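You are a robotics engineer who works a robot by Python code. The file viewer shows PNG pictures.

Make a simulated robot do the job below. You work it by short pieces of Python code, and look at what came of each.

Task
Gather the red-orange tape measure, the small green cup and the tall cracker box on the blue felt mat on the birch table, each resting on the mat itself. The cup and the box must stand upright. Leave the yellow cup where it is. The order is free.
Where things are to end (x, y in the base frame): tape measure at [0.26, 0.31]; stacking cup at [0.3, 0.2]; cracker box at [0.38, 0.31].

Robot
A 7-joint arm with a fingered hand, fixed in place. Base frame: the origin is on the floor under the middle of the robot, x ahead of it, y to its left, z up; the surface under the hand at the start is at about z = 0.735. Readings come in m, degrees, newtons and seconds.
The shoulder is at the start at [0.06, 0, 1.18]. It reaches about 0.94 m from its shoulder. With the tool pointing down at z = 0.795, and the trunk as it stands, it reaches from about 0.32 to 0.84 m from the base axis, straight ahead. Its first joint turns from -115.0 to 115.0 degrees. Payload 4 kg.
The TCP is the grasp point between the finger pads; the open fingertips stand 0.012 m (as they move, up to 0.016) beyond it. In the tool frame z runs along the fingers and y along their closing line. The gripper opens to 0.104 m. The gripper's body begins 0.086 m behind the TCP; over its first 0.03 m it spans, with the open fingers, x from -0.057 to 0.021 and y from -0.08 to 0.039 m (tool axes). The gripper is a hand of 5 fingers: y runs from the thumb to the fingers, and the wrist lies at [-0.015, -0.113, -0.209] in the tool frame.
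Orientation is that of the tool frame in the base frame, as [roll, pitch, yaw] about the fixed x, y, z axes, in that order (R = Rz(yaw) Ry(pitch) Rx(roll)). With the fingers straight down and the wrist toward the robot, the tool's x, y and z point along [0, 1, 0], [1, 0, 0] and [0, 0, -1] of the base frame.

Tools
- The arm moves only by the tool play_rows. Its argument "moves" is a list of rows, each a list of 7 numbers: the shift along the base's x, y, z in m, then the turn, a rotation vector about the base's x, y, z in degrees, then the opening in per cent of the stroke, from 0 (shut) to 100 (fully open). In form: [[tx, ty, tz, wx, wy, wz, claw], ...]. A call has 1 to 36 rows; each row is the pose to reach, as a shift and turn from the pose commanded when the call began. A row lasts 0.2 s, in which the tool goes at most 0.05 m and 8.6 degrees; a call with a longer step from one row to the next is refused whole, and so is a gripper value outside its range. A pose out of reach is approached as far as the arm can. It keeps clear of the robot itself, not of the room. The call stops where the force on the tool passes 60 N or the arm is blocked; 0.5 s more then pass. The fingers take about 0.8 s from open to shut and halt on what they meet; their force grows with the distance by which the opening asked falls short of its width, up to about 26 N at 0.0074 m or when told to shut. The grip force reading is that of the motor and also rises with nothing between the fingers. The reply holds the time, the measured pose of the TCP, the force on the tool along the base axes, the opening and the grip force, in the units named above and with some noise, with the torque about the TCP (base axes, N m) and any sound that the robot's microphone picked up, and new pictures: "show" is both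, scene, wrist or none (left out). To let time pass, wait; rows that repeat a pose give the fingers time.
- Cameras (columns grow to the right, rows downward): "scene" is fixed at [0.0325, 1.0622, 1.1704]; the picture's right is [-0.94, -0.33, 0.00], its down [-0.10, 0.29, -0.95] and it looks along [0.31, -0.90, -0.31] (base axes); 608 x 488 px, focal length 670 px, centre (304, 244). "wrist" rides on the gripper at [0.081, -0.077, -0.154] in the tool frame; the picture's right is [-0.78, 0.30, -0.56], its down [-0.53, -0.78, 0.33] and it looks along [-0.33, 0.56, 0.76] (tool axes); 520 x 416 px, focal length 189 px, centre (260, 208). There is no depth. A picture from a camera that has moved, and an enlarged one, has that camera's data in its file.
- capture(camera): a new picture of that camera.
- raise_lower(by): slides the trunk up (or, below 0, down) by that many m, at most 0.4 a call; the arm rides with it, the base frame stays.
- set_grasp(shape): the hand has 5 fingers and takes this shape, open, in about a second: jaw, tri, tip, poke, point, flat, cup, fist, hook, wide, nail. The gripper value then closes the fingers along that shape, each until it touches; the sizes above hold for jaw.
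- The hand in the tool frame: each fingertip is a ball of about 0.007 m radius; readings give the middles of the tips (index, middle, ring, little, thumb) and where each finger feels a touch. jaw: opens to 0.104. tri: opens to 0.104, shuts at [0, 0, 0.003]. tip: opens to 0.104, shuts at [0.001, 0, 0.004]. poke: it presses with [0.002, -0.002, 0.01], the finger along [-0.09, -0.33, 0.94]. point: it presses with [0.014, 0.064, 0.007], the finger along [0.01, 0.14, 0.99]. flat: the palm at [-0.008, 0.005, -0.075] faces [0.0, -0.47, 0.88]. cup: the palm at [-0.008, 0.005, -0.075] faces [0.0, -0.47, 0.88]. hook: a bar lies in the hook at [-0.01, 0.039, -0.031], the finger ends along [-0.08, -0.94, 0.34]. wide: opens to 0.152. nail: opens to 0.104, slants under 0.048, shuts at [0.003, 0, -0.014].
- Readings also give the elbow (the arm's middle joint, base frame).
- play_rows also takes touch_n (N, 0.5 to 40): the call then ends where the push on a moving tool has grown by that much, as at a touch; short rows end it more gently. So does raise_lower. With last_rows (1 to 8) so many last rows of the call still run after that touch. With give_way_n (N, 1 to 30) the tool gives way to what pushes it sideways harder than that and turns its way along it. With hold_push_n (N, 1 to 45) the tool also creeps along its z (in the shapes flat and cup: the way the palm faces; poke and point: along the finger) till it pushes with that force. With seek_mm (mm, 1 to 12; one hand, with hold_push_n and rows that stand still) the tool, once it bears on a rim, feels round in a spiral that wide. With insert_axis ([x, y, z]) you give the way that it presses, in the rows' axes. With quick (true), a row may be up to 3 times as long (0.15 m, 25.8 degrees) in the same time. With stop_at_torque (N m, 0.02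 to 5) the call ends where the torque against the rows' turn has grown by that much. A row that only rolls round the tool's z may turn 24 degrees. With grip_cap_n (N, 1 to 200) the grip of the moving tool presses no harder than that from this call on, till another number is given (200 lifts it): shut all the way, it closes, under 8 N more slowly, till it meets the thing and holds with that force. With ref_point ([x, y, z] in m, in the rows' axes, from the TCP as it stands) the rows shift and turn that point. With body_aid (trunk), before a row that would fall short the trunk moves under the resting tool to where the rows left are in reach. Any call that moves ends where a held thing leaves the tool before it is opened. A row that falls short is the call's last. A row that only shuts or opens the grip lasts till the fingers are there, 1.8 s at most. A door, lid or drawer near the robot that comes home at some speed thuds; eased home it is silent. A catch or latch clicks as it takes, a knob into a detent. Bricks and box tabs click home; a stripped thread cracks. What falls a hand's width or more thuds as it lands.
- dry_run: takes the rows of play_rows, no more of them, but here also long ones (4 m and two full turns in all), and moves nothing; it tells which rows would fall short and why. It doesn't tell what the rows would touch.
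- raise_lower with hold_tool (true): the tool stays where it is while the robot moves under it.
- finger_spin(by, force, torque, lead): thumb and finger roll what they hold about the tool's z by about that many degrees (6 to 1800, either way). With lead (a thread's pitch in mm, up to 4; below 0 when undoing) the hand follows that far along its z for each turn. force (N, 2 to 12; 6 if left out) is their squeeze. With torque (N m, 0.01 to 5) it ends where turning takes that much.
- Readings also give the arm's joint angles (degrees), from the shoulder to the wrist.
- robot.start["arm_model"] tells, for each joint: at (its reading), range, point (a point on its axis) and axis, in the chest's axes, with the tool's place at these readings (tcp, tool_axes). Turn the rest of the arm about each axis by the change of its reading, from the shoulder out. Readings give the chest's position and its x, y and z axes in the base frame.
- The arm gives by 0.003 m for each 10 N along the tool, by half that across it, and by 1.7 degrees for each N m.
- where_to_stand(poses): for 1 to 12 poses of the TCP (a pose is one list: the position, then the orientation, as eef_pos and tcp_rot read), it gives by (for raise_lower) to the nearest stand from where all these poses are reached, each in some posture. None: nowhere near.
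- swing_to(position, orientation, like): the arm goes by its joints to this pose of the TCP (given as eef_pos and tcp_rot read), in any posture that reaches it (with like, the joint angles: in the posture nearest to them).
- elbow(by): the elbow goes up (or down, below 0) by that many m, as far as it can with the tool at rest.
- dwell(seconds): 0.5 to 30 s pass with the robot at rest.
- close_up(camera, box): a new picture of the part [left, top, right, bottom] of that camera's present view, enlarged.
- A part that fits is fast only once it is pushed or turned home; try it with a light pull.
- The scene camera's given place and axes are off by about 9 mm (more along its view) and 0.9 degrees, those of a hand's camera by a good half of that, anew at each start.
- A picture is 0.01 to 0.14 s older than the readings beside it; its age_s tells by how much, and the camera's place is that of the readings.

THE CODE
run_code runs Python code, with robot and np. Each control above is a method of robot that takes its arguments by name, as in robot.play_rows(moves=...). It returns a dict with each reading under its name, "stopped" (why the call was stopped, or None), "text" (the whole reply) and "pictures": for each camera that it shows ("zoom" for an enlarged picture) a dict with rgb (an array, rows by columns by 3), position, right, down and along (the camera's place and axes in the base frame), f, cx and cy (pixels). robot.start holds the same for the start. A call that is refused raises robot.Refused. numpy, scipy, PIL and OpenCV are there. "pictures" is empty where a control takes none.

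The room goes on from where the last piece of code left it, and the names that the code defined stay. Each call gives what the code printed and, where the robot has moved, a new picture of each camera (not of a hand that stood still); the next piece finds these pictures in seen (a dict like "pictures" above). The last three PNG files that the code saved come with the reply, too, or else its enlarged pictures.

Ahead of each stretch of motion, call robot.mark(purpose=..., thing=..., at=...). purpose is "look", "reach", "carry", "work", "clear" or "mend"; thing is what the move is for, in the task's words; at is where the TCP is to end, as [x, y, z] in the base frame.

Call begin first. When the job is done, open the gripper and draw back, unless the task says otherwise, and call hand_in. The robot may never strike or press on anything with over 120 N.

Request:
begin()

```text
The code runs in /workdir/runs/start0.
time: 0.0
eef_pos: [0.3906, 0.1499, 1.004]
tcp_rot: [-179.9, 0.0, 90.0]
force: [0.6, 0.2, -0.2]
wrist_torque: [-0.01, -0.03, 0.01]
width: 0.1036
gripper_force: 0.1
shape: jaw
fingertips: [[0.0055, 0.0584, 0.0031], [-0.0108, 0.0593, 0.0032], [-0.028, 0.0591, -0.0001], [-0.0426, 0.0566, -0.0195], [0.0005, -0.0591, 0.0024]]
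joint angles: [-76.0, 20.4, -48.1, 136.9, 61.3, -5.3, -28.4]
elbow: [0.0875, 0.1182, 1.5072]
trunk travel left (down, up): [-0.76, 0.23]
chest position: [0.0001, 0.0013, 1.1792]
chest axes: [[1.0, -0.0002, -0.0006], [0.0002, 1.0, -0.0013], [0.0006, 0.0013, 1.0]]
at 0 s; pictures: scene, wrist
```

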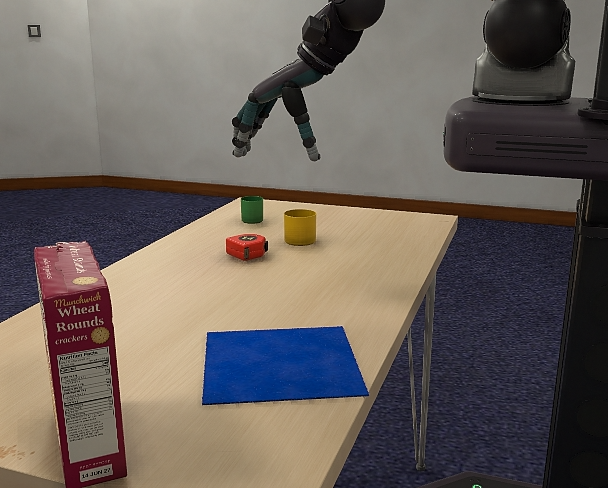

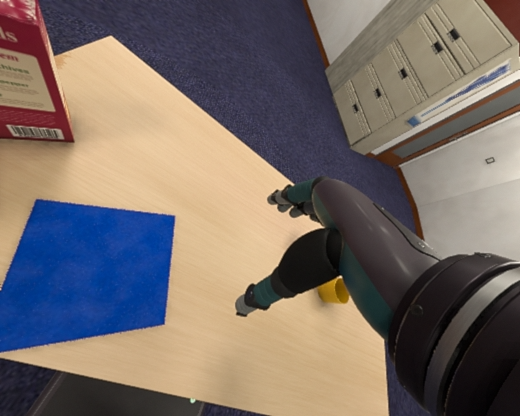

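```python
import json
print({k:v for k,v in robot.start.items() if k not in('pictures','text')})
for c,p in robot.start['pictures'].items():
    print(c,{k:v for k,v in p.items() if k!='rgb'})
z1=robot.close_up(camera='scene',box=[210,180,330,276])
z2=robot.close_up(camera='scene',box=[0,230,170,488])
z3=robot.close_up(camera='scene',box=[180,280,400,456])
for z in (z1,z2,z3):
    print({k:(v if k!='rgb' else v.shape) for k,v in z['pictures']['zoom'].items()})
```

```text
{'stopped': None, 'time': 0.0, 'eef_pos': [0.3906, 0.1499, 1.004], 'tcp_rot': [-179.9, 0.0, 90.0], 'force': [0.6, 0.2, -0.2], 'wrist_torque': [-0.01, -0.03, 0.01], 'width': 0.1036, 'gripper_force': 0.1, 'shape': 'jaw', 'fingertips': [[0.0055, 0.0584, 0.0031], [-0.0108, 0.0593, 0.0032], [-0.028, 0.0591, -0.0001], [-0.0426, 0.0566, -0.0195], [0.0005, -0.0591, 0.0024]], 'joint angles': [-76.0, 20.4, -48.1, 136.9, 61.3, -5.3, -28.4], 'elbow': [0.0875, 0.1182, 1.5072], 'trunk travel left (down, up)': [-0.76, 0.23], 'chest position': [0.0001, 0.0013, 1.1792], 'chest axes': [[1.0, -0.0002, -0.0006], [0.0002, 1.0, -0.0013], [0.0006, 0.0013, 1.0]], 'arm_model': {'at': [-76.01, 20.39, -48.11, 136.94, 61.3, -5.31, -28.45], 'range': [[-112.0, 112.0], [-18.0, 155.0], [-147.0, 147.0], [2.0, 152.0], [-164.0, 164.0], [-115.0, 115.0], [-172.0, 172.0]], 'point': [[0.0593, -0.0014, -0.0999], [0.0593, -0.0015, 0.0001], [0.068, 0.0339, 0.0986], [0.0885, 0.1164, 0.3284], [0.1485, 0.1215, 0.2339], [0.2759, 0.1325, 0.0332], [0.3182, 0.1326, -0.0226]], 'axis': [[0.0006, 0.0013, -1.0], [-0.9704, 0.2417, -0.0003], [0.0836, 0.3369, 0.9378], [-0.4791, 0.8388, -0.2586], [0.5355, 0.0459, -0.8433], [0.38, 0.8786, 0.2892], [0.603, 0.0017, -0.7977]], 'slides': [False, False, False, False, False, False, False], 'tcp': [0.3897, 0.1479, -0.1758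], 'tool_axes': [[0.0, 1.0, 0.0022], [1.0, 0.0, 0.0015], [0.0015, 0.0022, -1.0]]}}
scene {'position': array([0.0325, 1.0622, 1.1704]), 'right': array([-0.9446, -0.3283,  0.    ]), 'down': array([-0.1012,  0.2912, -0.9513]), 'along': array([ 0.3123, -0.8985, -0.3083]), 'f': 670.4, 'cx': 304.0, 'cy': 244.0, 'age_s': 0.108}
wrist {'position': array([0.3142, 0.2316, 1.1571]), 'right': array([ 0.2953, -0.7758,  0.5576]), 'down': array([-0.7778, -0.534 , -0.3312]), 'along': array([ 0.5547, -0.3359, -0.7612]), 'f': 188.9, 'cx': 260.0, 'cy': 208.0, 'age_s': 0.029}
{'position': array([0.0325, 1.0622, 1.1704]), 'right': array([-0.9446, -0.3283,  0.    ]), 'down': array([-0.1012,  0.2912, -0.9513]), 'along': array([ 0.3123, -0.8985, -0.3083]), 'f': 3396.6, 'cx': 476.3, 'cy': 325.1, 'age_s': 0.108, 'rgb': (488, 608, 3)}
{'position': array([0.0325, 1.0622, 1.1704]), 'right': array([-0.9446, -0.3283,  0.    ]), 'down': array([-0.1012,  0.2912, -0.9513]), 'along': array([ 0.3123, -0.8985, -0.3083]), 'f': 1268.0, 'cx': 575.0, 'cy': 26.5, 'age_s': 0.108, 'rgb': (488, 608, 3)}
{'position': array([0.0325, 1.0622, 1.1704]), 'right': array([-0.9446, -0.3283,  0.    ]), 'down': array([-0.1012,  0.2912, -0.9513]), 'along': array([ 0.3123, -0.8985, -0.3083]), 'f': 1852.7, 'cx': 342.7, 'cy': -98.7, 'age_s': 0.108, 'rgb': (488, 608, 3)}
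at 0 s; pictures: 002_zoom.png, 003_zoom.png, 004_zoom.png
```

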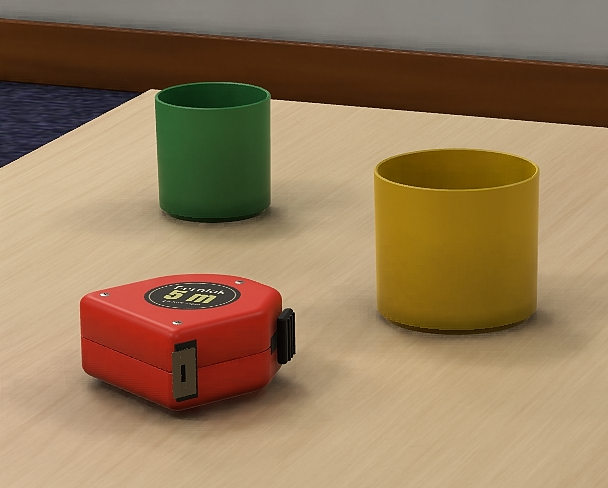

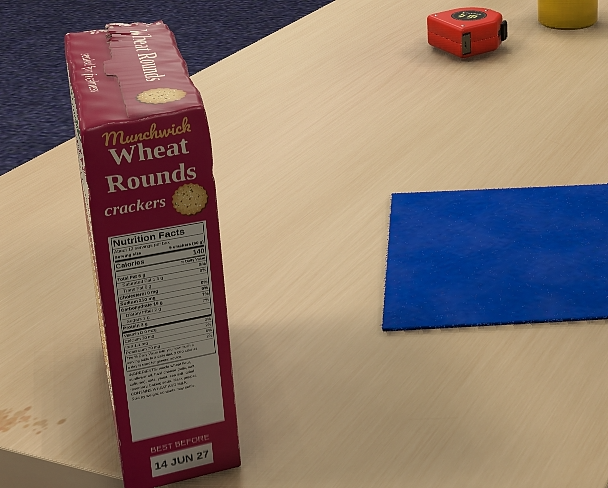

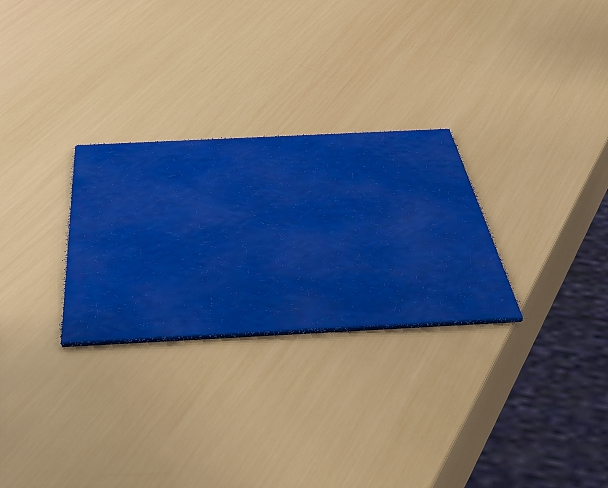

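```python
from scipy.spatial.transform import Rotation as Rot
from PIL import Image, ImageDraw
np.set_printoptions(precision=4,suppress=True)
def ray(p,u,v):
    d=np.array(p['along'])+(u-p['cx'])/p['f']*np.array(p['right'])+(v-p['cy'])/p['f']*np.array(p['down'])
    return np.array(p['position']),d/np.linalg.norm(d)
def onz(p,u,v,z):
    o,d=ray(p,u,v); return o+d*(z-o[2])/d[2]
def proj(p,X):
    d=np.array(X)-p['position']; z=d@p['along']
    return np.array([p['cx']+p['f']*(d@p['right'])/z,p['cy']+p['f']*(d@p['down'])/z])
S=robot.start['pictures']['scene'];W=robot.start['pictures']['wrist']
Z1,Z2,Z3=[z['pictures']['zoom'] for z in (z1,z2,z3)]
print('mat scene');
for uv in [(76,146),(450,129),(522,318),(62,343)]: print(onz(Z3,*uv,0.738))
print('mat wrist')
for uv in [(37,199),(175,216),(165,324),(0,351)]: print(onz(W,*uv,0.738))
print('box bottom scene',onz(Z2,241,466,.735),onz(Z2,125,490,.735))
print('box bottom wrist',onz(W,74,142,.735),onz(W,0,137,.735))
print('table corner',onz(W,111,36,.735),onz(S,239,197,.735),onz(S,458,215,.735))
print('green',onz(Z1,215,222,.735),'yellow',onz(Z1,457,333,.735),'tape',onz(Z1,180,410,.735),onz(Z1,84,375,.735))
def Rm(r): return Rot.from_euler('xyz',r,degrees=True).as_matrix()
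R0=Rm(robot.start['tcp_rot']);P0=np.array(robot.start['eef_pos'])
for t in robot.start['fingertips']:
    X=P0+R0@np.array(t);print(X,proj(S,X),proj(W,X))
z4=robot.close_up(camera='scene',box=[215,70,335,166])
z5=robot.close_up(camera='wrist',box=[0,0,200,160])
z6=robot.close_up(camera='wrist',box=[210,160,410,320])
```

```text
mat scene
[0.4659 0.2523 0.738 ]
[0.2818 0.1656 0.738 ]
[0.1965 0.3462 0.738 ]
[0.381  0.4324 0.738 ]
mat wrist
[0.3868 0.4124 0.738 ]
[0.473  0.2278 0.738 ]
[0.2902 0.1395 0.738 ]
[0.2104 0.3088 0.738 ]
box bottom scene [0.3915 0.5769 0.735 ] [0.4377 0.6139 0.735 ]
box bottom wrist [0.5035 0.4488 0.735 ] [0.4466 0.5119 0.735 ]
table corner [0.7976 0.5893 0.735 ] [ 0.7731 -0.5364  0.735 ] [ 0.195  -0.5456  0.735 ]
green [ 0.6371 -0.3123  0.735 ] yellow [ 0.4776 -0.1941  0.735 ] tape [ 0.5467 -0.0688  0.735 ] [ 0.5998 -0.0947  0.735 ]
[0.449  0.1554 1.0008] [239.6451 146.6005] [270.1337 197.3338]
[0.4499 0.1391 1.0007] [243.5779 144.8996] [280.6349 204.3567]
[0.4497 0.1219 1.004 ] [248.232  140.9786] [292.8521 211.2197]
[0.4472 0.1073 1.0234] [253.199 127.034] [313.1679 214.2441]
[0.3315 0.1504 1.0017] [315.7537 149.9745] [237.4197 307.0726]
at 0 s; pictures: 005_zoom.png, 006_zoom.png, 007_zoom.png
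```

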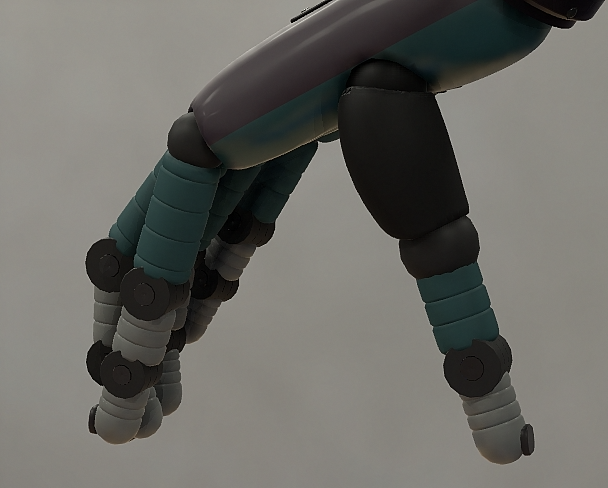

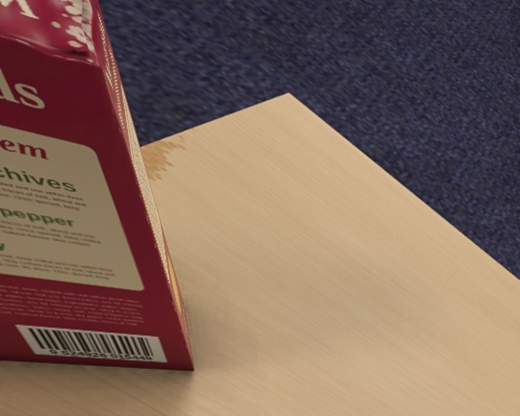

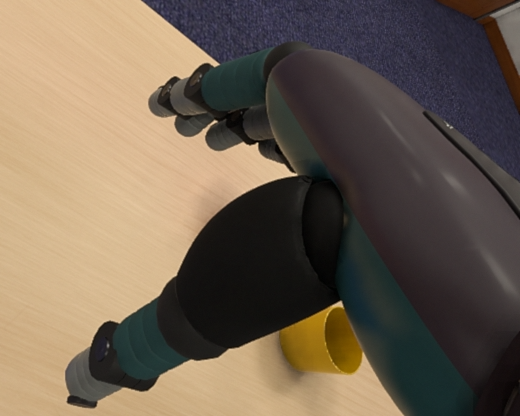

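```python
Z4,Z5,Z6=[z['pictures']['zoom'] for z in (z4,z5,z6)]
Z7=robot.close_up(camera='wrist',box=[0,180,220,356])['pictures']['zoom']
Z8=robot.close_up(camera='scene',box=[20,230,140,326])['pictures']['zoom']
Z9=robot.close_up(camera='scene',box=[30,400,140,488])['pictures']['zoom']
```

```text
at 0 s; pictures: 008_zoom.png, 009_zoom.png, 010_zoom.png
```

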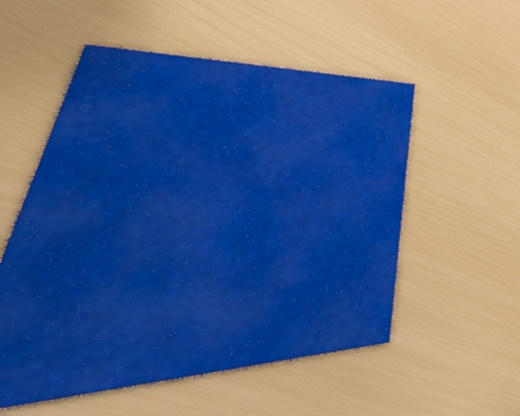

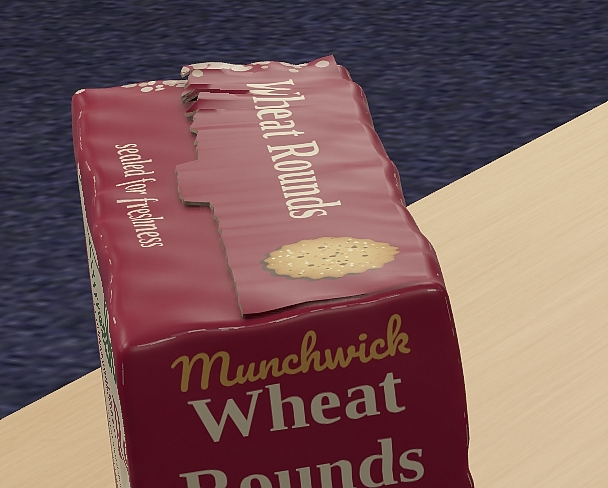

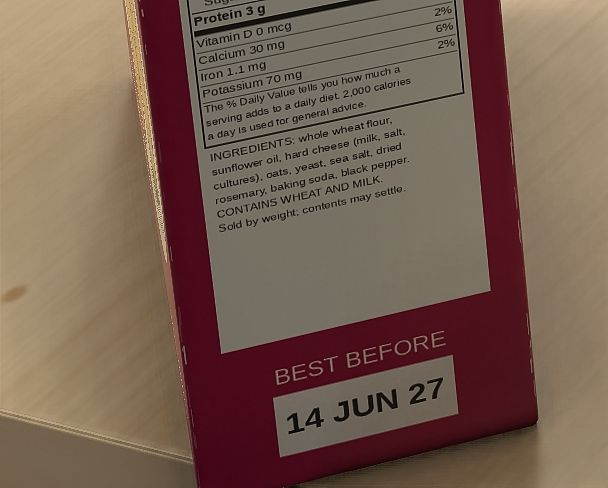

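```python
from scipy.optimize import least_squares
def corr(p,x,Rtool=None):
    # x: dpos(3), rotvec(3) in camera axes
    M=np.array([p['right'],p['down'],p['along']]).T
    q=dict(p); q['position']=np.array(p['position'])+M@x[:3]
    M2=M@Rot.from_rotvec(x[3:6]).as_matrix()
    q['right'],q['down'],q['along']=M2.T
    return q
tips=[P0+R0@np.array(t) for t in robot.start['fingertips']]
def box_pts(b,zt):
    cx,cy,a,L,Wd,H=b
    e=np.array([np.cos(a),np.sin(a),0]);n=np.array([-np.sin(a),np.cos(a),0]);c=np.array([cx,cy,zt])
    # e: long axis pointing away from scene camera (+x,-y); n = left of it (+x,+y)
    return {(i,j,k):c+i*L/2*e+j*Wd/2*n+np.array([0,0,k*H]) for i in(-1,1) for j in(-1,1) for k in(0,1)}
def mat_pts(m,z):
    cx,cy,a,L,Wd=m
    e=np.array([np.cos(a),np.sin(a),0]);n=np.array([-np.sin(a),np.cos(a),0]);c=np.array([cx,cy,z])
    return {(i,j):c+i*L/2*e+j*Wd/2*n for i in(-1,1) for j in(-1,1)}
def res(x,pr=False):
    xs,xw,zt,m,b=x[:6],x[6:12],x[12],x[13:18],x[18:24]
    r=[]
    def o(p,xx,X,uv,s):
        k=p['f']/(670.4 if xx is xs else 188.9)
        e=(proj(corr(p,xx),X)-uv)/k
        if pr: print(uv,e)
        r.extend(e/s)
    o(Z4,xs,tips[0],(117,423),.8);o(Z4,xs,tips[4],(500,441),.8)
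    o(Z6,xw,tips[0],(162,102),1.5);o(Z6,xw,tips[4],(84,378),1.5)
    M=mat_pts(m,zt+.003)
    for k,uv in {(1,-1):(76,146),(-1,-1):(450,129),(-1,1):(522,318),(1,1):(62,343)}.items(): o(Z3,xs,M[k],uv,.5)
    for k,uv in {(1,1):(85,45),(1,-1):(414,84),(-1,-1):(389,342)}.items(): o(Z7,xw,M[k],uv,.5)
    B=box_pts(b,zt)
    o(Z9,xs,B[(-1,-1,0)],(539,424),.7)
    o(Z5,xw,B[(1,-1,0)],(194,371),.7)
    o(Z5,xw,B[(1,-1,1)],(97,57),6)
    for k,uv in {(-1,-1,1):(447,284),(-1,1,1):(120,348),(1,1,1):(73,91),(1,-1,1):(346,64)}.items(): o(Z8,xs,B[k],uv,1.2)
    r.extend(xs[:3]/np.array([.006,.006,.009]));r.extend(xs[3:]/np.radians(.6))
    r.extend(xw[:3]/.004);r.extend(xw[3:]/np.radians(.4));r.append((zt-.735)/.005)
    return np.array(r)
x0=np.r_[np.zeros(12),.735,.34,.28,.43,.2,.2,.47,.53,-.9,.16,.06,.21]
sol=least_squares(res,x0);x=sol.x
res(x,True);print(x[:3],np.degrees(x[3:6]),x[6:9],np.degrees(x[9:12]),x[12],x[13:18],x[18:],np.degrees(x[20]),sol.cost)
```

```text
(117, 423) [-0.0881 -0.0127]
(500, 441) [ 0.2345 -0.2525]
(162, 102) [-0.0565 -0.744 ]
(84, 378) [-0.5309  0.3331]
(76, 146) [0.1853 0.0198]
(450, 129) [-0.2313 -0.04  ]
(522, 318) [-0.0224 -0.1481]
(62, 343) [0.0629 0.2161]
(85, 45) [ 0.0408 -0.101 ]
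(414, 84) [ 0.0846 -0.2148]
(389, 342) [-0.06    0.2382]
(539, 424) [-0.3035  0.0554]
(194, 371) [0.0244 0.0839]
(97, 57) [-1.1432  1.0584]
(447, 284) [0.9364 1.5025]
(120, 348) [ 0.0272 -1.6428]
(73, 91) [-0.2547  0.5815]
(346, 64) [-0.0709 -0.4713]
[ 0.0035 -0.0024 -0.0004] [ 0.4182 -0.0644  0.0723] [-0.0029 -0.0016 -0.0046] [-0.1205  0.019   0.2082] 0.7360259519348399 [0.3356 0.2816 0.4408 0.2067 0.2059] [ 0.4698  0.5292 -0.8175  0.1564  0.0577  0.2088] -46.83787553898486 4.96894932230521
at 0 s; pictures: none, as the robot has not moved
```

```python
XS,XW,ZT=x[:6].copy(),x[6:12].copy(),x[12]
Za=robot.close_up(camera='scene',box=[215,222,280,274])['pictures']['zoom']
Zb=robot.close_up(camera='scene',box=[222,186,282,234])['pictures']['zoom']
Zc=robot.close_up(camera='wrist',box=[295,260,375,324])['pictures']['zoom']
def fitcup(p,rimL,rimR,rimN,rimF,botN):
    q=corr(p,XS)
    th=np.linspace(0,2*np.pi,720)
    def r(c):
        top=np.array([proj(q,[c[0]+c[2]*np.cos(t),c[1]+c[2]*np.sin(t),ZT+c[3]]) for t in th])
        bot=np.array([proj(q,[c[0]+(c[2]-.002)*np.cos(t),c[1]+(c[2]-.002)*np.sin(t),ZT]) for t in th])
        return [top[:,0].min()-rimL,top[:,0].max()-rimR,top[:,1].max()-rimN,top[:,1].min()-rimF,bot[:,1].max()-botN]
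    s=least_squares(r,[.55,-.25,.03,.06]);return s.x,s.fun
print(fitcup(Z1,155,271,109,82,223));print(fitcup(Z1,374,540,191,149,334))
```

```text
(array([ 0.6634, -0.3787,  0.0274,  0.0557]), array([ 0.0448, -0.0449,  0.1867, -0.1929, -0.    ]))
(array([ 0.4991, -0.2613,  0.0354,  0.0631]), array([ 0.0943, -0.0943,  0.3576, -0.3747, -0.    ]))
at 0 s; pictures: 011_zoom.png, 012_zoom.png, 013_zoom.png
```

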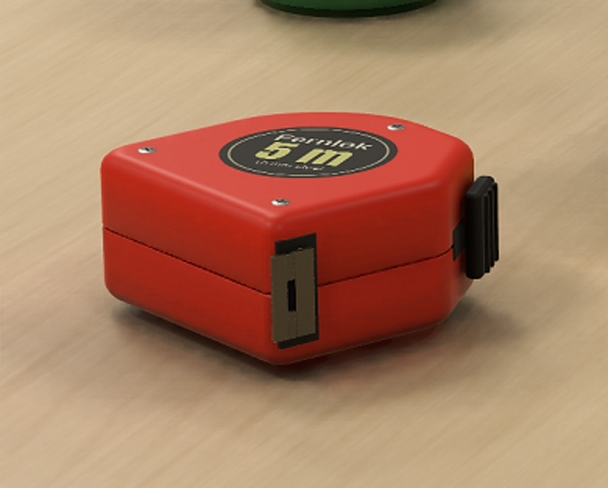

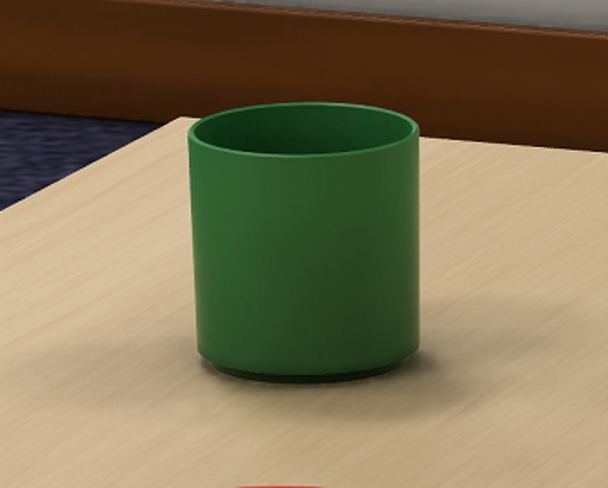

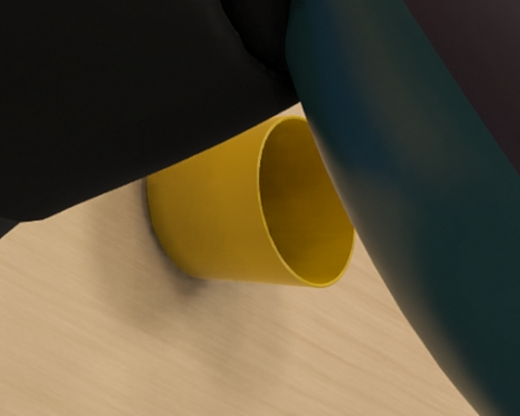

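```python
import cv2
def draw(p,polys,name,col=(255,255,0)):
    im=Image.fromarray(np.array(p['rgb']).astype('uint8'));d=ImageDraw.Draw(im)
    for P in polys:
        uv=[tuple(proj(p,X)) for X in P]; d.line(uv,fill=col,width=1)
    im.save(name)
def circ(c,r,z): return [[c[0]+r*np.cos(t),c[1]+r*np.sin(t),z] for t in np.linspace(0,2*np.pi,60)]
def rect(p,c,z,half=.07,n=700,name=None):
    g=np.linspace(half,-half,n)
    X,Y=np.meshgrid(c[0]+g,c[1]+g,indexing='ij') # up = +x, left=+y
    D=np.stack([X,Y,np.full_like(X,z)],-1)-p['position'];zz=D@p['along']
    u=p['cx']+p['f']*(D@p['right'])/zz;v=p['cy']+p['f']*(D@p['down'])/zz
    im=cv2.remap(np.array(p['rgb']).astype('uint8'),(u-.5).astype('f4'),(v-.5).astype('f4'),cv2.INTER_CUBIC)
    im=Image.fromarray(im);d=ImageDraw.Draw(im)
    for a in np.arange(np.ceil((c[0]-half)*50),(c[0]+half)*50)/50:
        k=(c[0]+half-a)/(2*half)*(n-1);d.line([(0,k),(n,k)],fill=(255,255,255));d.text((2,k),'x%.2f'%a,fill=(0,0,0))
    for a in np.arange(np.ceil((c[1]-half)*50),(c[1]+half)*50)/50:
        k=(c[1]+half-a)/(2*half)*(n-1);d.line([(k,0),(k,n)],fill=(255,255,255));d.text((k,2),'y%.2f'%a,fill=(0,0,0))
    if name: im.save(name)
    return im
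draw(corr(Zc,XW),[circ((.4991,-.2613),.0354,ZT+.0631),circ((.4991,-.2613),.0354,ZT)],'a.png',(255,0,0))
q=corr(Za,XS)
b=onz(q,283,365,ZT+.003);print(b)
for h in (.03,.033,.036,.04): print(h,proj(q,[b[0],b[1],ZT+h]))
rect(q,(.57,-.14),ZT+.036,name='b.png')
```

```text
[ 0.5551 -0.0916  0.739 ]
0.03 [279.2028 244.399 ]
0.033 [278.8032 230.8787]
0.036 [278.4029 217.3401]
0.04 [277.8684 199.2597]
at 0 s; pictures: a.png, b.png
```

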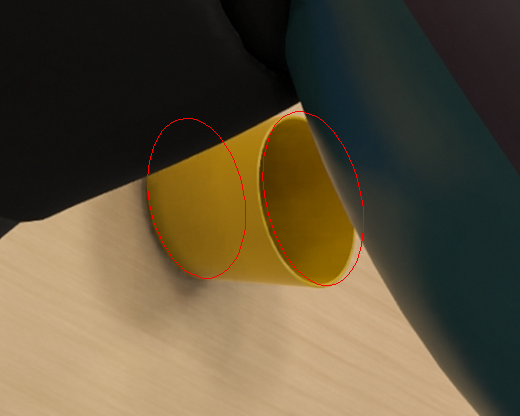

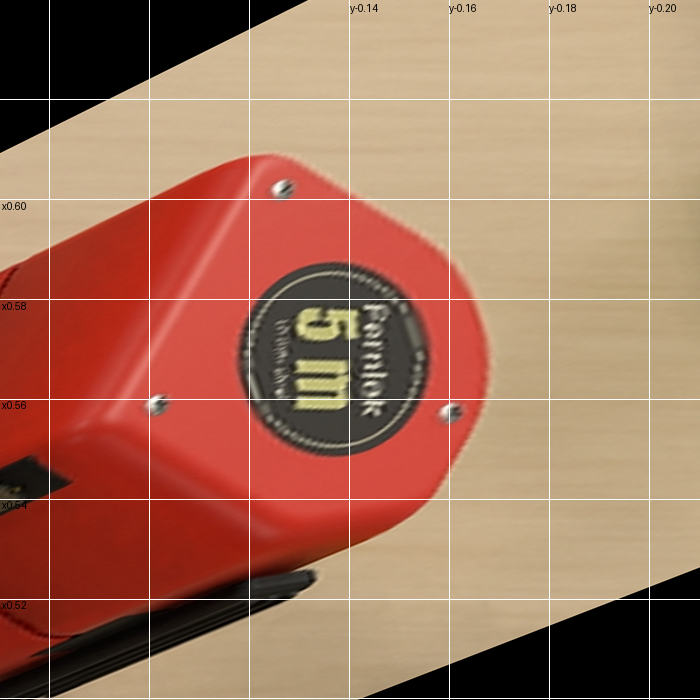

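```python
print('slider',onz(q,483,228,ZT+.02),'hook',onz(q,293,295,ZT+.02), 'left corner seam',onz(q,104,229,ZT+.02),'near seam',onz(q,272,294,ZT+.02),onz(q,452,247,ZT+.02))
def Raz(az): return Rm([180,0,90+az])
cmd={'p':P0.copy(),'R':R0.copy(),'g':100.}
from scipy.interpolate import CubicSpline, PchipInterpolator
def path(wps,vmax=.042,wmax=7.,start=None,ease=2.0,rad=.04):
    """wps: list of (pos, R, opening). Polyline with rounded corners, eased ends."""
    s0=start or cmd
    K=[np.r_[np.zeros(6),s0['g']]]
    for p,R,g in wps:
        K.append(np.r_[np.array(p)-s0['p'],Rot.from_matrix(R@s0['R'].T).as_rotvec(degrees=True),g])
    K=np.array(K);pts=[K[0]]
    for i in range(1,len(K)-1):
        a,b,c=K[i-1],K[i],K[i+1]
        la,lc=np.linalg.norm(b[:3]-a[:3]),np.linalg.norm(c[:3]-b[:3])
        A=b+(a-b)*min(rad/la,.5);C=b+(c-b)*min(rad/lc,.5)
        for t in np.linspace(0,1,20): pts.append((1-t)**2*A+2*t*(1-t)*b+t*t*C)
    pts.append(K[-1]);pts=np.array(pts)
    d=np.diff(pts,axis=0);ds=np.maximum(np.linalg.norm(d[:,:3],axis=1)/vmax,np.linalg.norm(d[:,3:6],axis=1)/wmax)+1e-9
    s=np.r_[0,np.cumsum(ds)];L=s[-1]
    n=int(np.ceil(L+ease));tt=np.linspace(0,n,n*50+1)
    e=min(ease,n/2);v=np.minimum(1,np.minimum(tt/e,(n-tt)/e));c=np.r_[0,np.cumsum((v[1:]+v[:-1])/2)];c=c/c[-1]*L
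    ss=c[50::50]
    return np.array([np.interp(ss,s,pts[:,j]) for j in range(7)]).T
def show(r):
    print({k:r.get(k) for k in('stopped','time','eef_pos','tcp_rot','force','wrist_torque','width','gripper_force','joint angles','elbow')})
    print([l for l in r['text'].split('\n') if any(w in l.lower() for w in('touch','sound','short','finger','trunk'))])
def play(rows,**kw):
    rows=np.array(rows,float);rows[:,6]=np.clip(rows[:,6],0,100)
    r=robot.play_rows(moves=np.round(rows,5).tolist(),**kw)
    if r['stopped']:
        cmd['p']=np.array(r['eef_pos']);cmd['R']=Rot.from_rotvec(rows[-1,3:6]*0,degrees=True).as_matrix()@Rm(r['tcp_rot'])
    else:
        cmd['p']=cmd['p']+rows[-1,:3];cmd['R']=Rot.from_rotvec(rows[-1,3:6],degrees=True).as_matrix()@cmd['R']
    cmd['g']=rows[-1,6];show(r);return r
def dry(wps):
    rows=[np.r_[np.array(p)-cmd['p'],Rot.from_matrix(R@cmd['R'].T).as_rotvec(degrees=True),g].tolist() for p,R,g in wps]
    print(robot.dry_run(moves=rows)['text'])
dry([((.572,-.13,.84),Raz(-29),100),((.572,-.13,.76),Raz(-29),100),((.572,-.13,.84),Raz(-29),100),((.26,.31,.84),Raz(25),100),((.26,.31,.762),Raz(25),100),((.26,.31,.86),Raz(25),100),
 ((.663,-.379,.87),Raz(-25),100),((.663,-.379,.77),Raz(-25),100),((.663,-.379,.87),Raz(-25),100),((.3,.2,.87),Raz(25),100),((.3,.2,.775),Raz(25),100),((.3,.2,1.0),Raz(25),100),((.47,.53,1.0),Raz(43),100),((.47,.53,.915),Raz(43),100),((.38,.31,.92),Raz(25),100)])
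```

```text
slider [ 0.5307 -0.1449  0.756 ] hook [ 0.5511 -0.0888  0.756 ] left corner seam [ 0.6087 -0.1174  0.756 ] near seam [ 0.5555 -0.088   0.756 ] [ 0.5319 -0.1302  0.756 ]
would fall short: row 4, 5, 6, 7, 10, 11, 12 (row 4: the arm would meet the robot's body; short by 0.078 m and 8.0 degrees; another posture of the arm reaches the last pose; with body_aid the robot looks for a place from which the rows are in reach)
fingertips at the last pose, as now bent (base frame): [[0.43, 0.339, 0.917], [0.438, 0.325, 0.915], [0.445, 0.309, 0.919], [0.45, 0.295, 0.938], [0.326, 0.285, 0.917]]
at 0 s; pictures: scene, wrist
```

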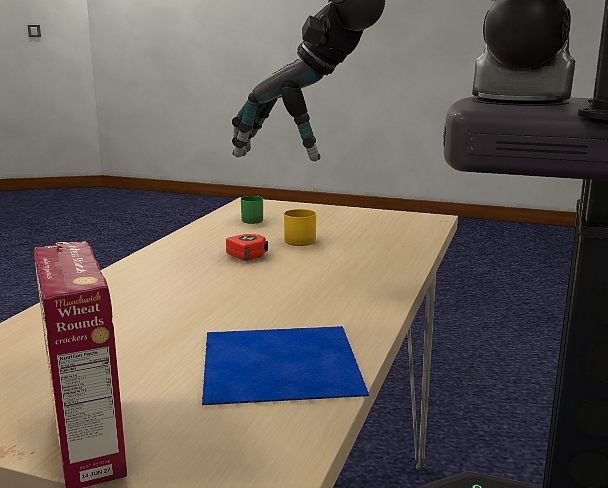

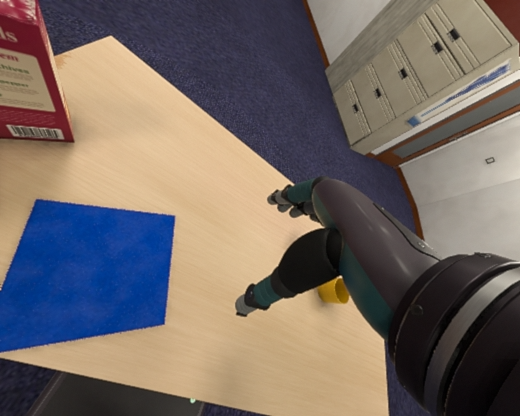

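```python
def dryt(wps):
    rows=[np.r_[np.array(p)-cmd['p'],Rot.from_matrix(R@cmd['R'].T).as_rotvec(degrees=True),g].tolist() for p,R,g in wps]
    return robot.dry_run(moves=rows)['text'].split('\n')[0]
for az in (-30,-10,10,25,50,70,90,115):
    print('tape',az,dryt([((.572,-.13,.84),Raz(-29),100),((.45,.15,.84),Raz((az-29)/2),100),((.26,.31,.84),Raz(az),100),((.26,.31,.762),Raz(az),100)]))
for az in (-50,-30,-10,10,25,50,70,90,115):
    print('cup',az,dryt([((.663,-.379,.87),Raz(-25),100),((.5,0,.87),Raz((az-29)/2),100),((.3,.2,.84),Raz(az),100),((.3,.2,.772),Raz(az),100)]))
for az in (0,25,50):
    print(robot.where_to_stand(poses=[[.572,-.13,.76,180,0,61],[.26,.31,.762,180,0,90+az],[.663,-.379,.77,180,0,65],[.3,.2,.772,180,0,90+az],[.47,.53,.915,180,0,133],[.38,.31,.92,180,0,115]])['text'])
```

```text
tape -30 every row is in reach
tape -10 every row is in reach
tape 10 every row is in reach
tape 25 every row is in reach
tape 50 every row is in reach
tape 70 every row is in reach
tape 90 every row is in reach
tape 115 every row is in reach
cup -50 every row is in reach
cup -30 every row is in reach
cup -10 would fall short: row 3, 4 (row 3: the arm would meet the robot's body; short by 0.026 m and 1.0 degrees; the last pose is in reach with the trunk moved by 0.05 m; with body_aid the robot looks for a place from which the rows are in reach)
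cup 10 would fall short: row 3, 4 (row 3: the arm would meet the robot's body; short by 0.021 m and 1.0 degrees; the last pose is in reach with the trunk moved by 0.05 m; with body_aid the robot looks for a place from which the rows are in reach)
cup 25 would fall short: row 3, 4 (row 3: the arm would meet the robot's body; short by 0.003 m and 0.0 degrees; another posture of the arm reaches the last pose; with body_aid the robot looks for a place from which the rows are in reach)
cup 50 every row is in reach
cup 70 every row is in reach
cup 90 every row is in reach
cup 115 every row is in reach
by: -0.2
by: 0.0
by: -0.1
at 0 s; pictures: scene, wrist
```

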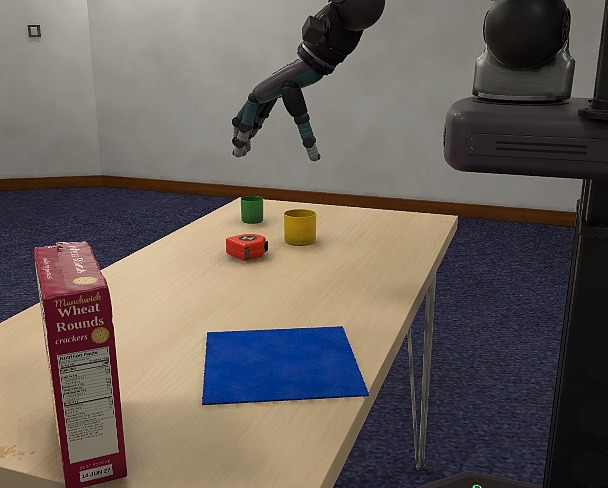

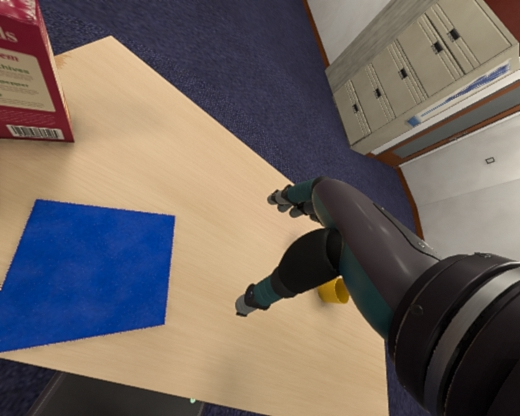

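```python
def seq(a1,a2,a3,bul):
    m1=np.array([.416,.09])+bul*np.array([.82,.57]);m2=np.array([.46,-.035])+bul*np.array([.86,.5]);m3=np.array([.48,-.09])+bul*np.array([.85,.53])
    return [((.572,-.13,.84),Raz(-29),100),((.572,-.13,.76),Raz(-29),100),((.572,-.13,.83),Raz(-29),100),((*m1,.83),Raz((a1-29)/2),100),((.26,.31,.82),Raz(a1),100),((.26,.31,.762),Raz(a1),100),((.26,.31,.84),Raz(a1),100),
 ((*m2,.87),Raz((a1+a2)/2),100),((.663,-.379,.85),Raz(a2),100),((.663,-.379,.77),Raz(a2),100),((.663,-.379,.85),Raz(a2),100),((*m3,.87),Raz((a2+a3)/2),100),((.3,.2,.82),Raz(a3),100),((.3,.2,.775),Raz(a3),100),((.31,.22,.86),Raz(a3),100),((.38,.36,1.0),Raz((a3+43)/2),100),((.47,.53,.98),Raz(43),100),((.47,.53,.915),Raz(43),100)]
for a1,a2,a3 in [(25,-25,35),(25,-10,50),(50,-10,50),(50,0,60),(25,0,60),(-29,-30,-30),(0,-30,-40),(70,0,70)]:
    for bul in (0,.06):
        try: print(a1,a2,a3,bul,dryt(seq(a1,a2,a3,bul))[:170])
        except Exception as e: print(e)
```

```text
25 -25 35 0 would fall short: row 5, 8, 9, 10, 11, 12, 13, 14, 15, 16 (row 5: the arm would meet the robot's body; short by 0.069 m and 8.0 degrees; another posture of the arm reache
25 -25 35 0.06 every row is in reach
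25 -10 50 0 would fall short: row 5, 8, 9, 10, 11, 12, 13, 14, 15, 16 (row 5: the arm would meet the robot's body; short by 0.069 m and 8.0 degrees; another posture of the arm reache
25 -10 50 0.06 every row is in reach
50 -10 50 0 every row is in reach
50 -10 50 0.06 every row is in reach
50 0 60 0 every row is in reach
50 0 60 0.06 every row is in reach
25 0 60 0 would fall short: row 5, 8, 9, 10, 11, 12, 13, 14, 15, 16 (row 5: the arm would meet the robot's body; short by 0.069 m and 8.0 degrees; another posture of the arm reache
25 0 60 0.06 every row is in reach
-29 -30 -30 0 every row is in reach
-29 -30 -30 0.06 every row is in reach
0 -30 -40 0 every row is in reach
0 -30 -40 0.06 every row is in reach
70 0 70 0 every row is in reach
70 0 70 0.06 every row is in reach
at 0 s; pictures: scene, wrist
```

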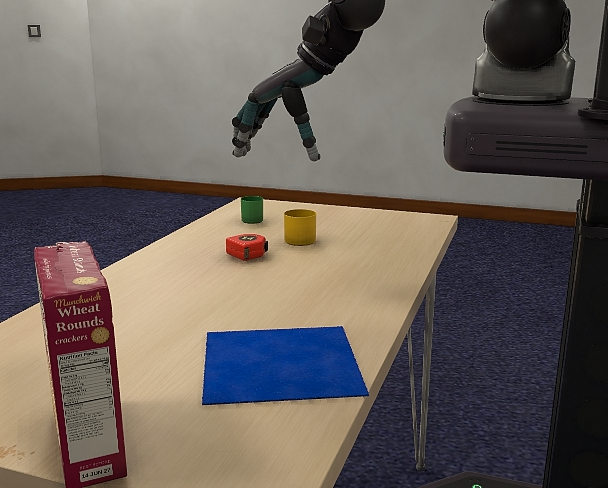

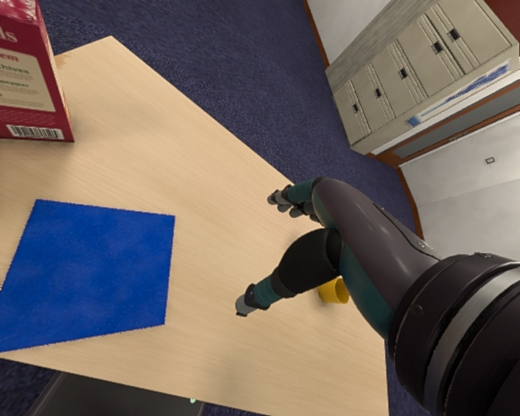

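```python
robot.mark(purpose='reach',thing='red-orange tape measure',at=[.570,-.128,.760])
r=robot.set_grasp(shape='tri');show(r)
rows=path([((.565,-.12,.875),Raz(-29),100),((.570,-.128,.825),Raz(-29),100)])
print(len(rows),robot.dry_run(moves=rows.tolist())['text'])
r=play(rows)
```

```text
{'stopped': None, 'time': 0.9, 'eef_pos': [0.3906, 0.1498, 1.0036], 'tcp_rot': [-179.9, 0.1, 90.0], 'force': [-0.2, 0.5, 0.2], 'wrist_torque': [0.01, 0.0, 0.02], 'width': 0.1024, 'gripper_force': 0.1, 'joint angles': [-75.9, 20.5, -48.0, 136.9, 61.2, -5.3, -28.4], 'elbow': [0.0915, 0.1186, 1.5063]}
['fingertips: [[0.0073, 0.0579, 0.0033], [-0.0096, 0.0586, 0.0036], [-0.0246, -0.0082, -0.0499], [-0.0358, -0.0094, -0.0548], [0.0005, -0.0591, 0.0024]]', 'trunk travel left (down, up): [-0.76, 0.23]']
12 every row is in reach
fingertips at the last pose, as now bent (base frame): [[0.624, -0.15, 0.822], [0.617, -0.165, 0.82], [0.551, -0.146, 0.874], [0.543, -0.155, 0.88], [0.518, -0.1, 0.822]]
{'stopped': None, 'time': 4.7, 'eef_pos': [0.5704, -0.1265, 0.8228], 'tcp_rot': [-179.9, 0.1, 61.2], 'force': [-0.1, 0.1, 1.0], 'wrist_torque': [0.0, -0.05, -0.01], 'width': 0.1024, 'gripper_force': 0.1, 'joint angles': [4.8, 58.6, -8.8, 102.9, 18.7, -16.8, 2.1], 'elbow': [0.3547, -0.0246, 1.3621]}
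['fingertips: [[0.0073, 0.0579, 0.0033], [-0.0096, 0.0586, 0.0036], [-0.0253, -0.0079, -0.0553], [-0.0363, -0.0081, -0.0611], [-0.0004, -0.0591, 0.002]]', 'trunk travel left (down, up): [-0.76, 0.23]']
at 5 s; pictures: scene, wrist
```

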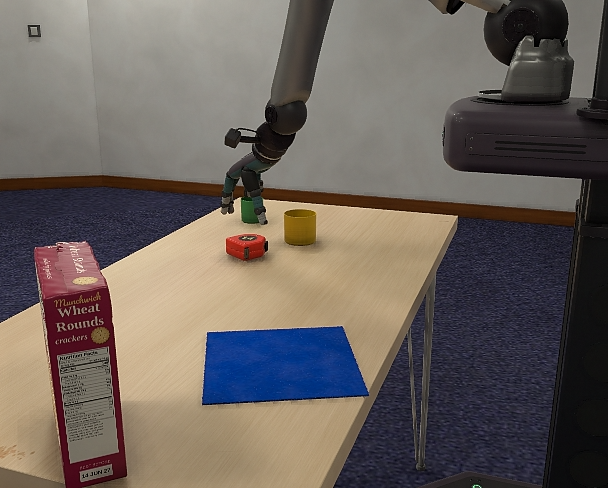

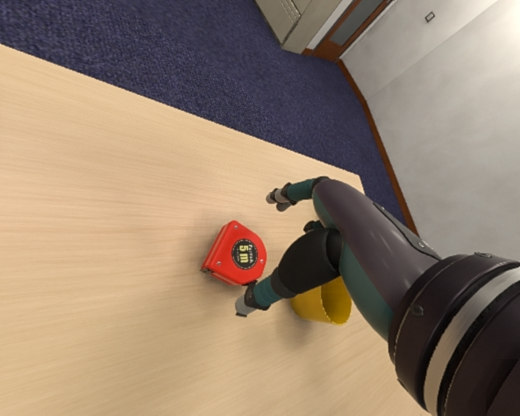

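```python
r1=r
Zd=robot.close_up(camera='wrist',box=[180,205,300,301])['pictures']['zoom']
Ze=robot.close_up(camera='scene',box=[205,175,305,255])['pictures']['zoom']
rect(corr(Zd,XW),(.57,-.14),ZT+.036,name='b.png')
Image.fromarray(np.array(Zd['rgb']).astype('uint8')).save('c.png');Image.fromarray(np.array(Ze['rgb']).astype('uint8')).save('d.png')
def tipsW(r): return [np.array(r['eef_pos'])+Rm(r['tcp_rot'])@np.array(t) for t in r['fingertips']]
for X in tipsW(r): print(X,proj(corr(Ze,XS),X))
```

```text
[ 0.6246 -0.148   0.8194] [117.7851 226.3058]
[ 0.6171 -0.1631  0.8191] [157.1153 218.1643]
[ 0.5514 -0.1448  0.8782] [309.2175  73.8372]
[ 0.546  -0.1544  0.884 ] [335.4764  51.6871]
[ 0.5184 -0.0984  0.8209] [351.3574 286.8034]
at 5 s; pictures: b.png, c.png, d.png
```

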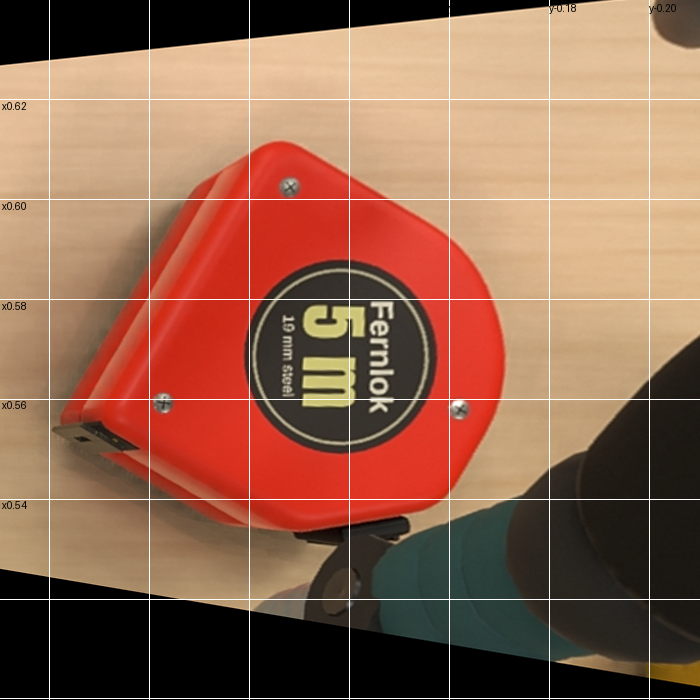

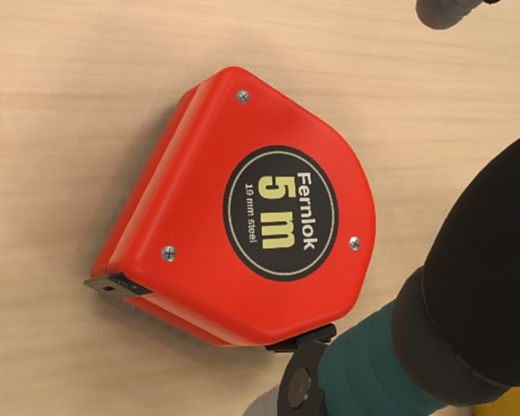

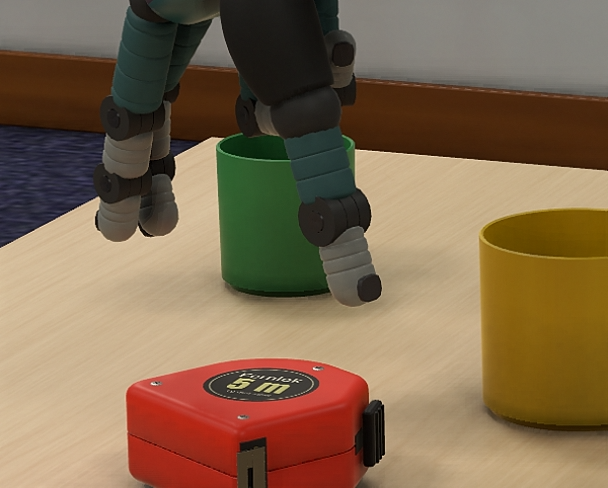

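```python
robot.mark(purpose='reach',thing='red-orange tape measure',at=[.571,-.130,.760])
rows=path([((.571,-.130,.761),Raz(-29.3),88)],vmax=.025,ease=1.5)
last=rows[-1].copy();last[6]=0
r=play(np.vstack([rows,last]),grip_cap_n=15)
print(r['text'])
```

```text
{'stopped': None, 'time': 6.9, 'eef_pos': [0.5694, -0.1303, 0.7593], 'tcp_rot': [-180.0, 0.1, 60.7], 'force': [0.9, 0.0, -0.1], 'wrist_torque': [-0.02, 0.0, 0.02], 'width': 0.085, 'gripper_force': 14.8, 'joint angles': [6.3, 68.6, -7.2, 97.4, 18.3, -21.4, 3.3], 'elbow': [0.3844, -0.0342, 1.3065]}
['fingertips: [[0.0081, 0.053, 0.0056], [-0.0096, 0.038, 0.004], [-0.0254, -0.007, -0.0571], [-0.036, -0.0085, -0.0636], [-0.0002, -0.0442, 0.0058]]', 'touch: [-, [-0.0094, 0.0321, 0.004], -, -, [-0.0002, -0.0375, 0.0037]]', 'trunk travel left (down, up): [-0.76, 0.23]']
time: 6.9
eef_pos: [0.5694, -0.1303, 0.7593]
tcp_rot: [-180.0, 0.1, 60.7]
force: [0.9, 0.0, -0.1]
wrist_torque: [-0.02, 0.0, 0.02]
width: 0.085
gripper_force: 14.8
shape: tri
fingertips: [[0.0081, 0.053, 0.0056], [-0.0096, 0.038, 0.004], [-0.0254, -0.007, -0.0571], [-0.036, -0.0085, -0.0636], [-0.0002, -0.0442, 0.0058]]
touch: [-, [-0.0094, 0.0321, 0.004], -, -, [-0.0002, -0.0375, 0.0037]]
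joint angles: [6.3, 68.6, -7.2, 97.4, 18.3, -21.4, 3.3]
elbow: [0.3844, -0.0342, 1.3065]
joints allow a turn about the tool's z of: [170.0, -50.0]
trunk travel left (down, up): [-0.76, 0.23]
chest position: [0.003, -0.0015, 1.1793]
chest axes: [[1.0, 0.0, -0.0019], [0.0, 1.0, -0.0003], [0.0019, 0.0003, 1.0]]
at 7 s; pictures: scene, wrist
```

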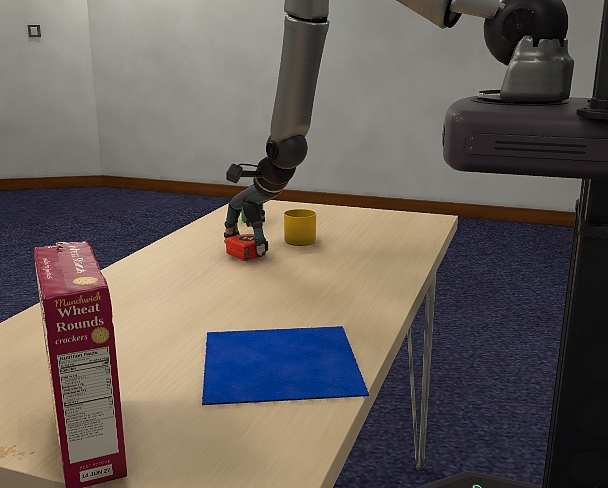

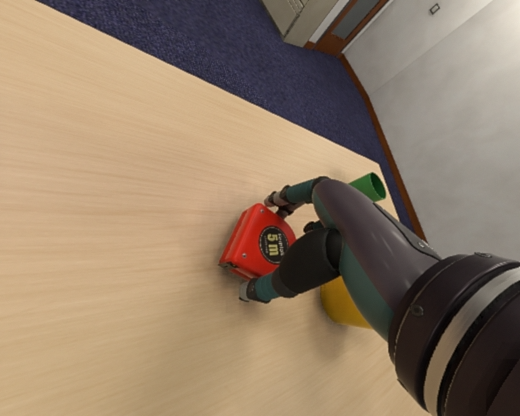

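```python
r2=r
Zf=robot.close_up(camera='wrist',box=[195,170,345,310])['pictures']['zoom']
Zg=robot.close_up(camera='scene',box=[205,195,295,267])['pictures']['zoom']
Zh=robot.close_up(camera='wrist',box=[335,155,405,211])['pictures']['zoom']
```

```text
at 7 s; pictures: 062_zoom.png, 063_zoom.png, 064_zoom.png
```

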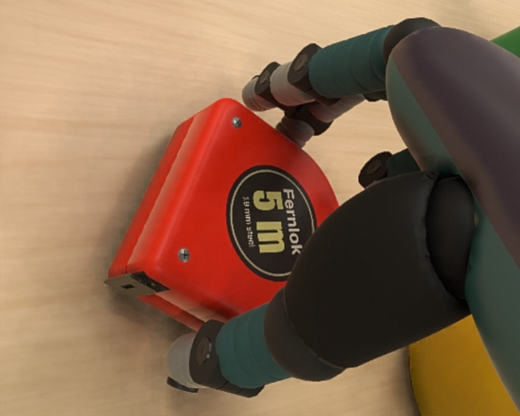

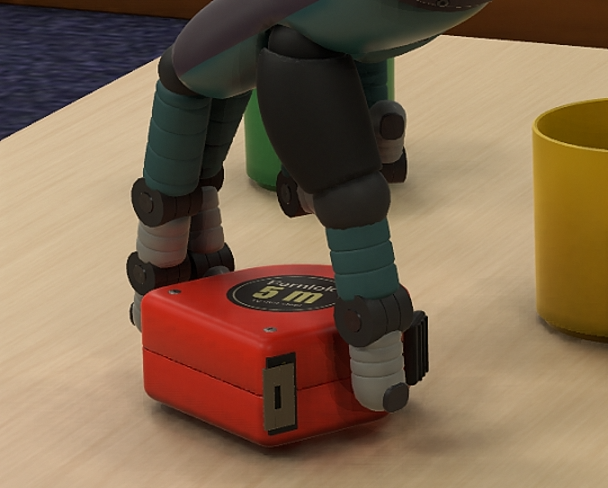

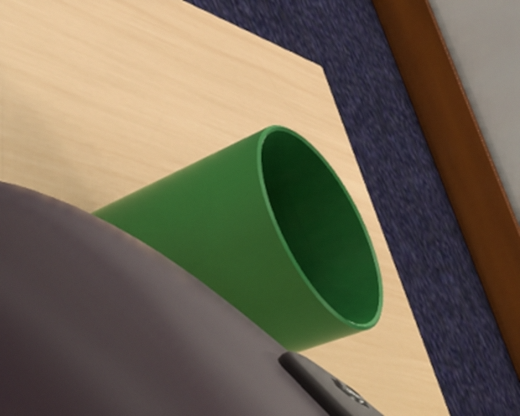

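```python
c=robot.capture(camera='wrist');print(c['text'])
rect(corr(Zf,XW),(.57,-.14),ZT+.036,name='b.png')
```

```text
taken
at 7 s; pictures: b.png
```

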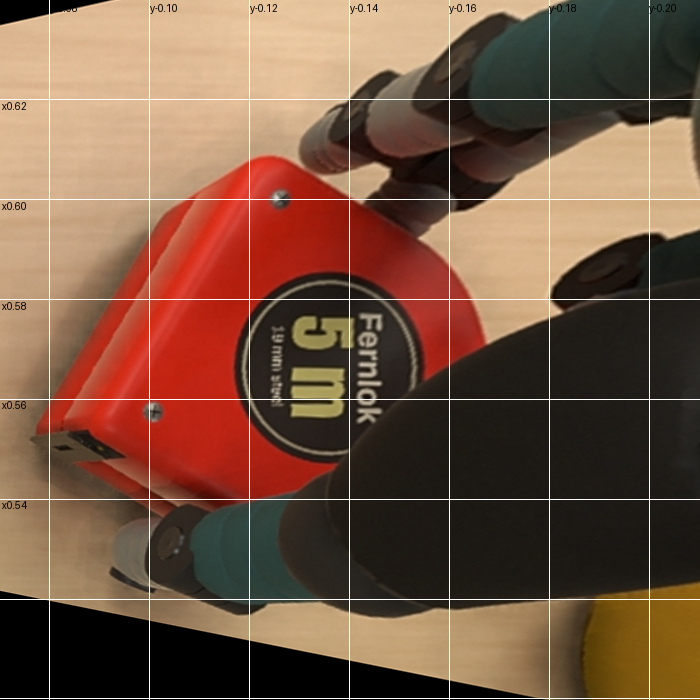

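```python
robot.mark(purpose='carry',thing='red-orange tape measure',at=[.26,.31,.763])
rows=path([((.571,-.130,.79),Raz(-29.3),0),((.568,-.11,.815),Raz(-26),0)],vmax=.022,ease=1.5,rad=.02)
r=play(rows,grip_cap_n=22)
Zf=robot.close_up(camera='wrist',box=[195,170,345,310])['pictures']['zoom']
Zg=robot.close_up(camera='scene',box=[195,175,295,275])['pictures']['zoom']
```

```text
{'stopped': None, 'time': 8.4, 'eef_pos': [0.5674, -0.1125, 0.8148], 'tcp_rot': [-180.0, 0.0, 64.0], 'force': [-0.1, 0.5, -1.9], 'wrist_torque': [0.0, -0.01, 0.02], 'width': 0.0734, 'gripper_force': 21.9, 'joint angles': [4.6, 59.6, -7.3, 103.5, 17.0, -19.0, 2.0], 'elbow': [0.3602, -0.026, 1.357]}
['fingertips: [[0.0077, 0.0413, 0.0066], [-0.0085, 0.0391, 0.0038], [-0.0253, -0.0047, -0.0647], [-0.0371, -0.0054, -0.0693], [0.0013, -0.0392, 0.0041]]', 'touch: [[0.0095, 0.0352, 0.0061], [-0.0087, 0.0333, 0.0041], -, -, [-0.0001, -0.0337, 0.0035]]', 'trunk travel left (down, up): [-0.76, 0.23]']
at 8 s; pictures: scene, wrist, 067_zoom.png, 068_zoom.png
```

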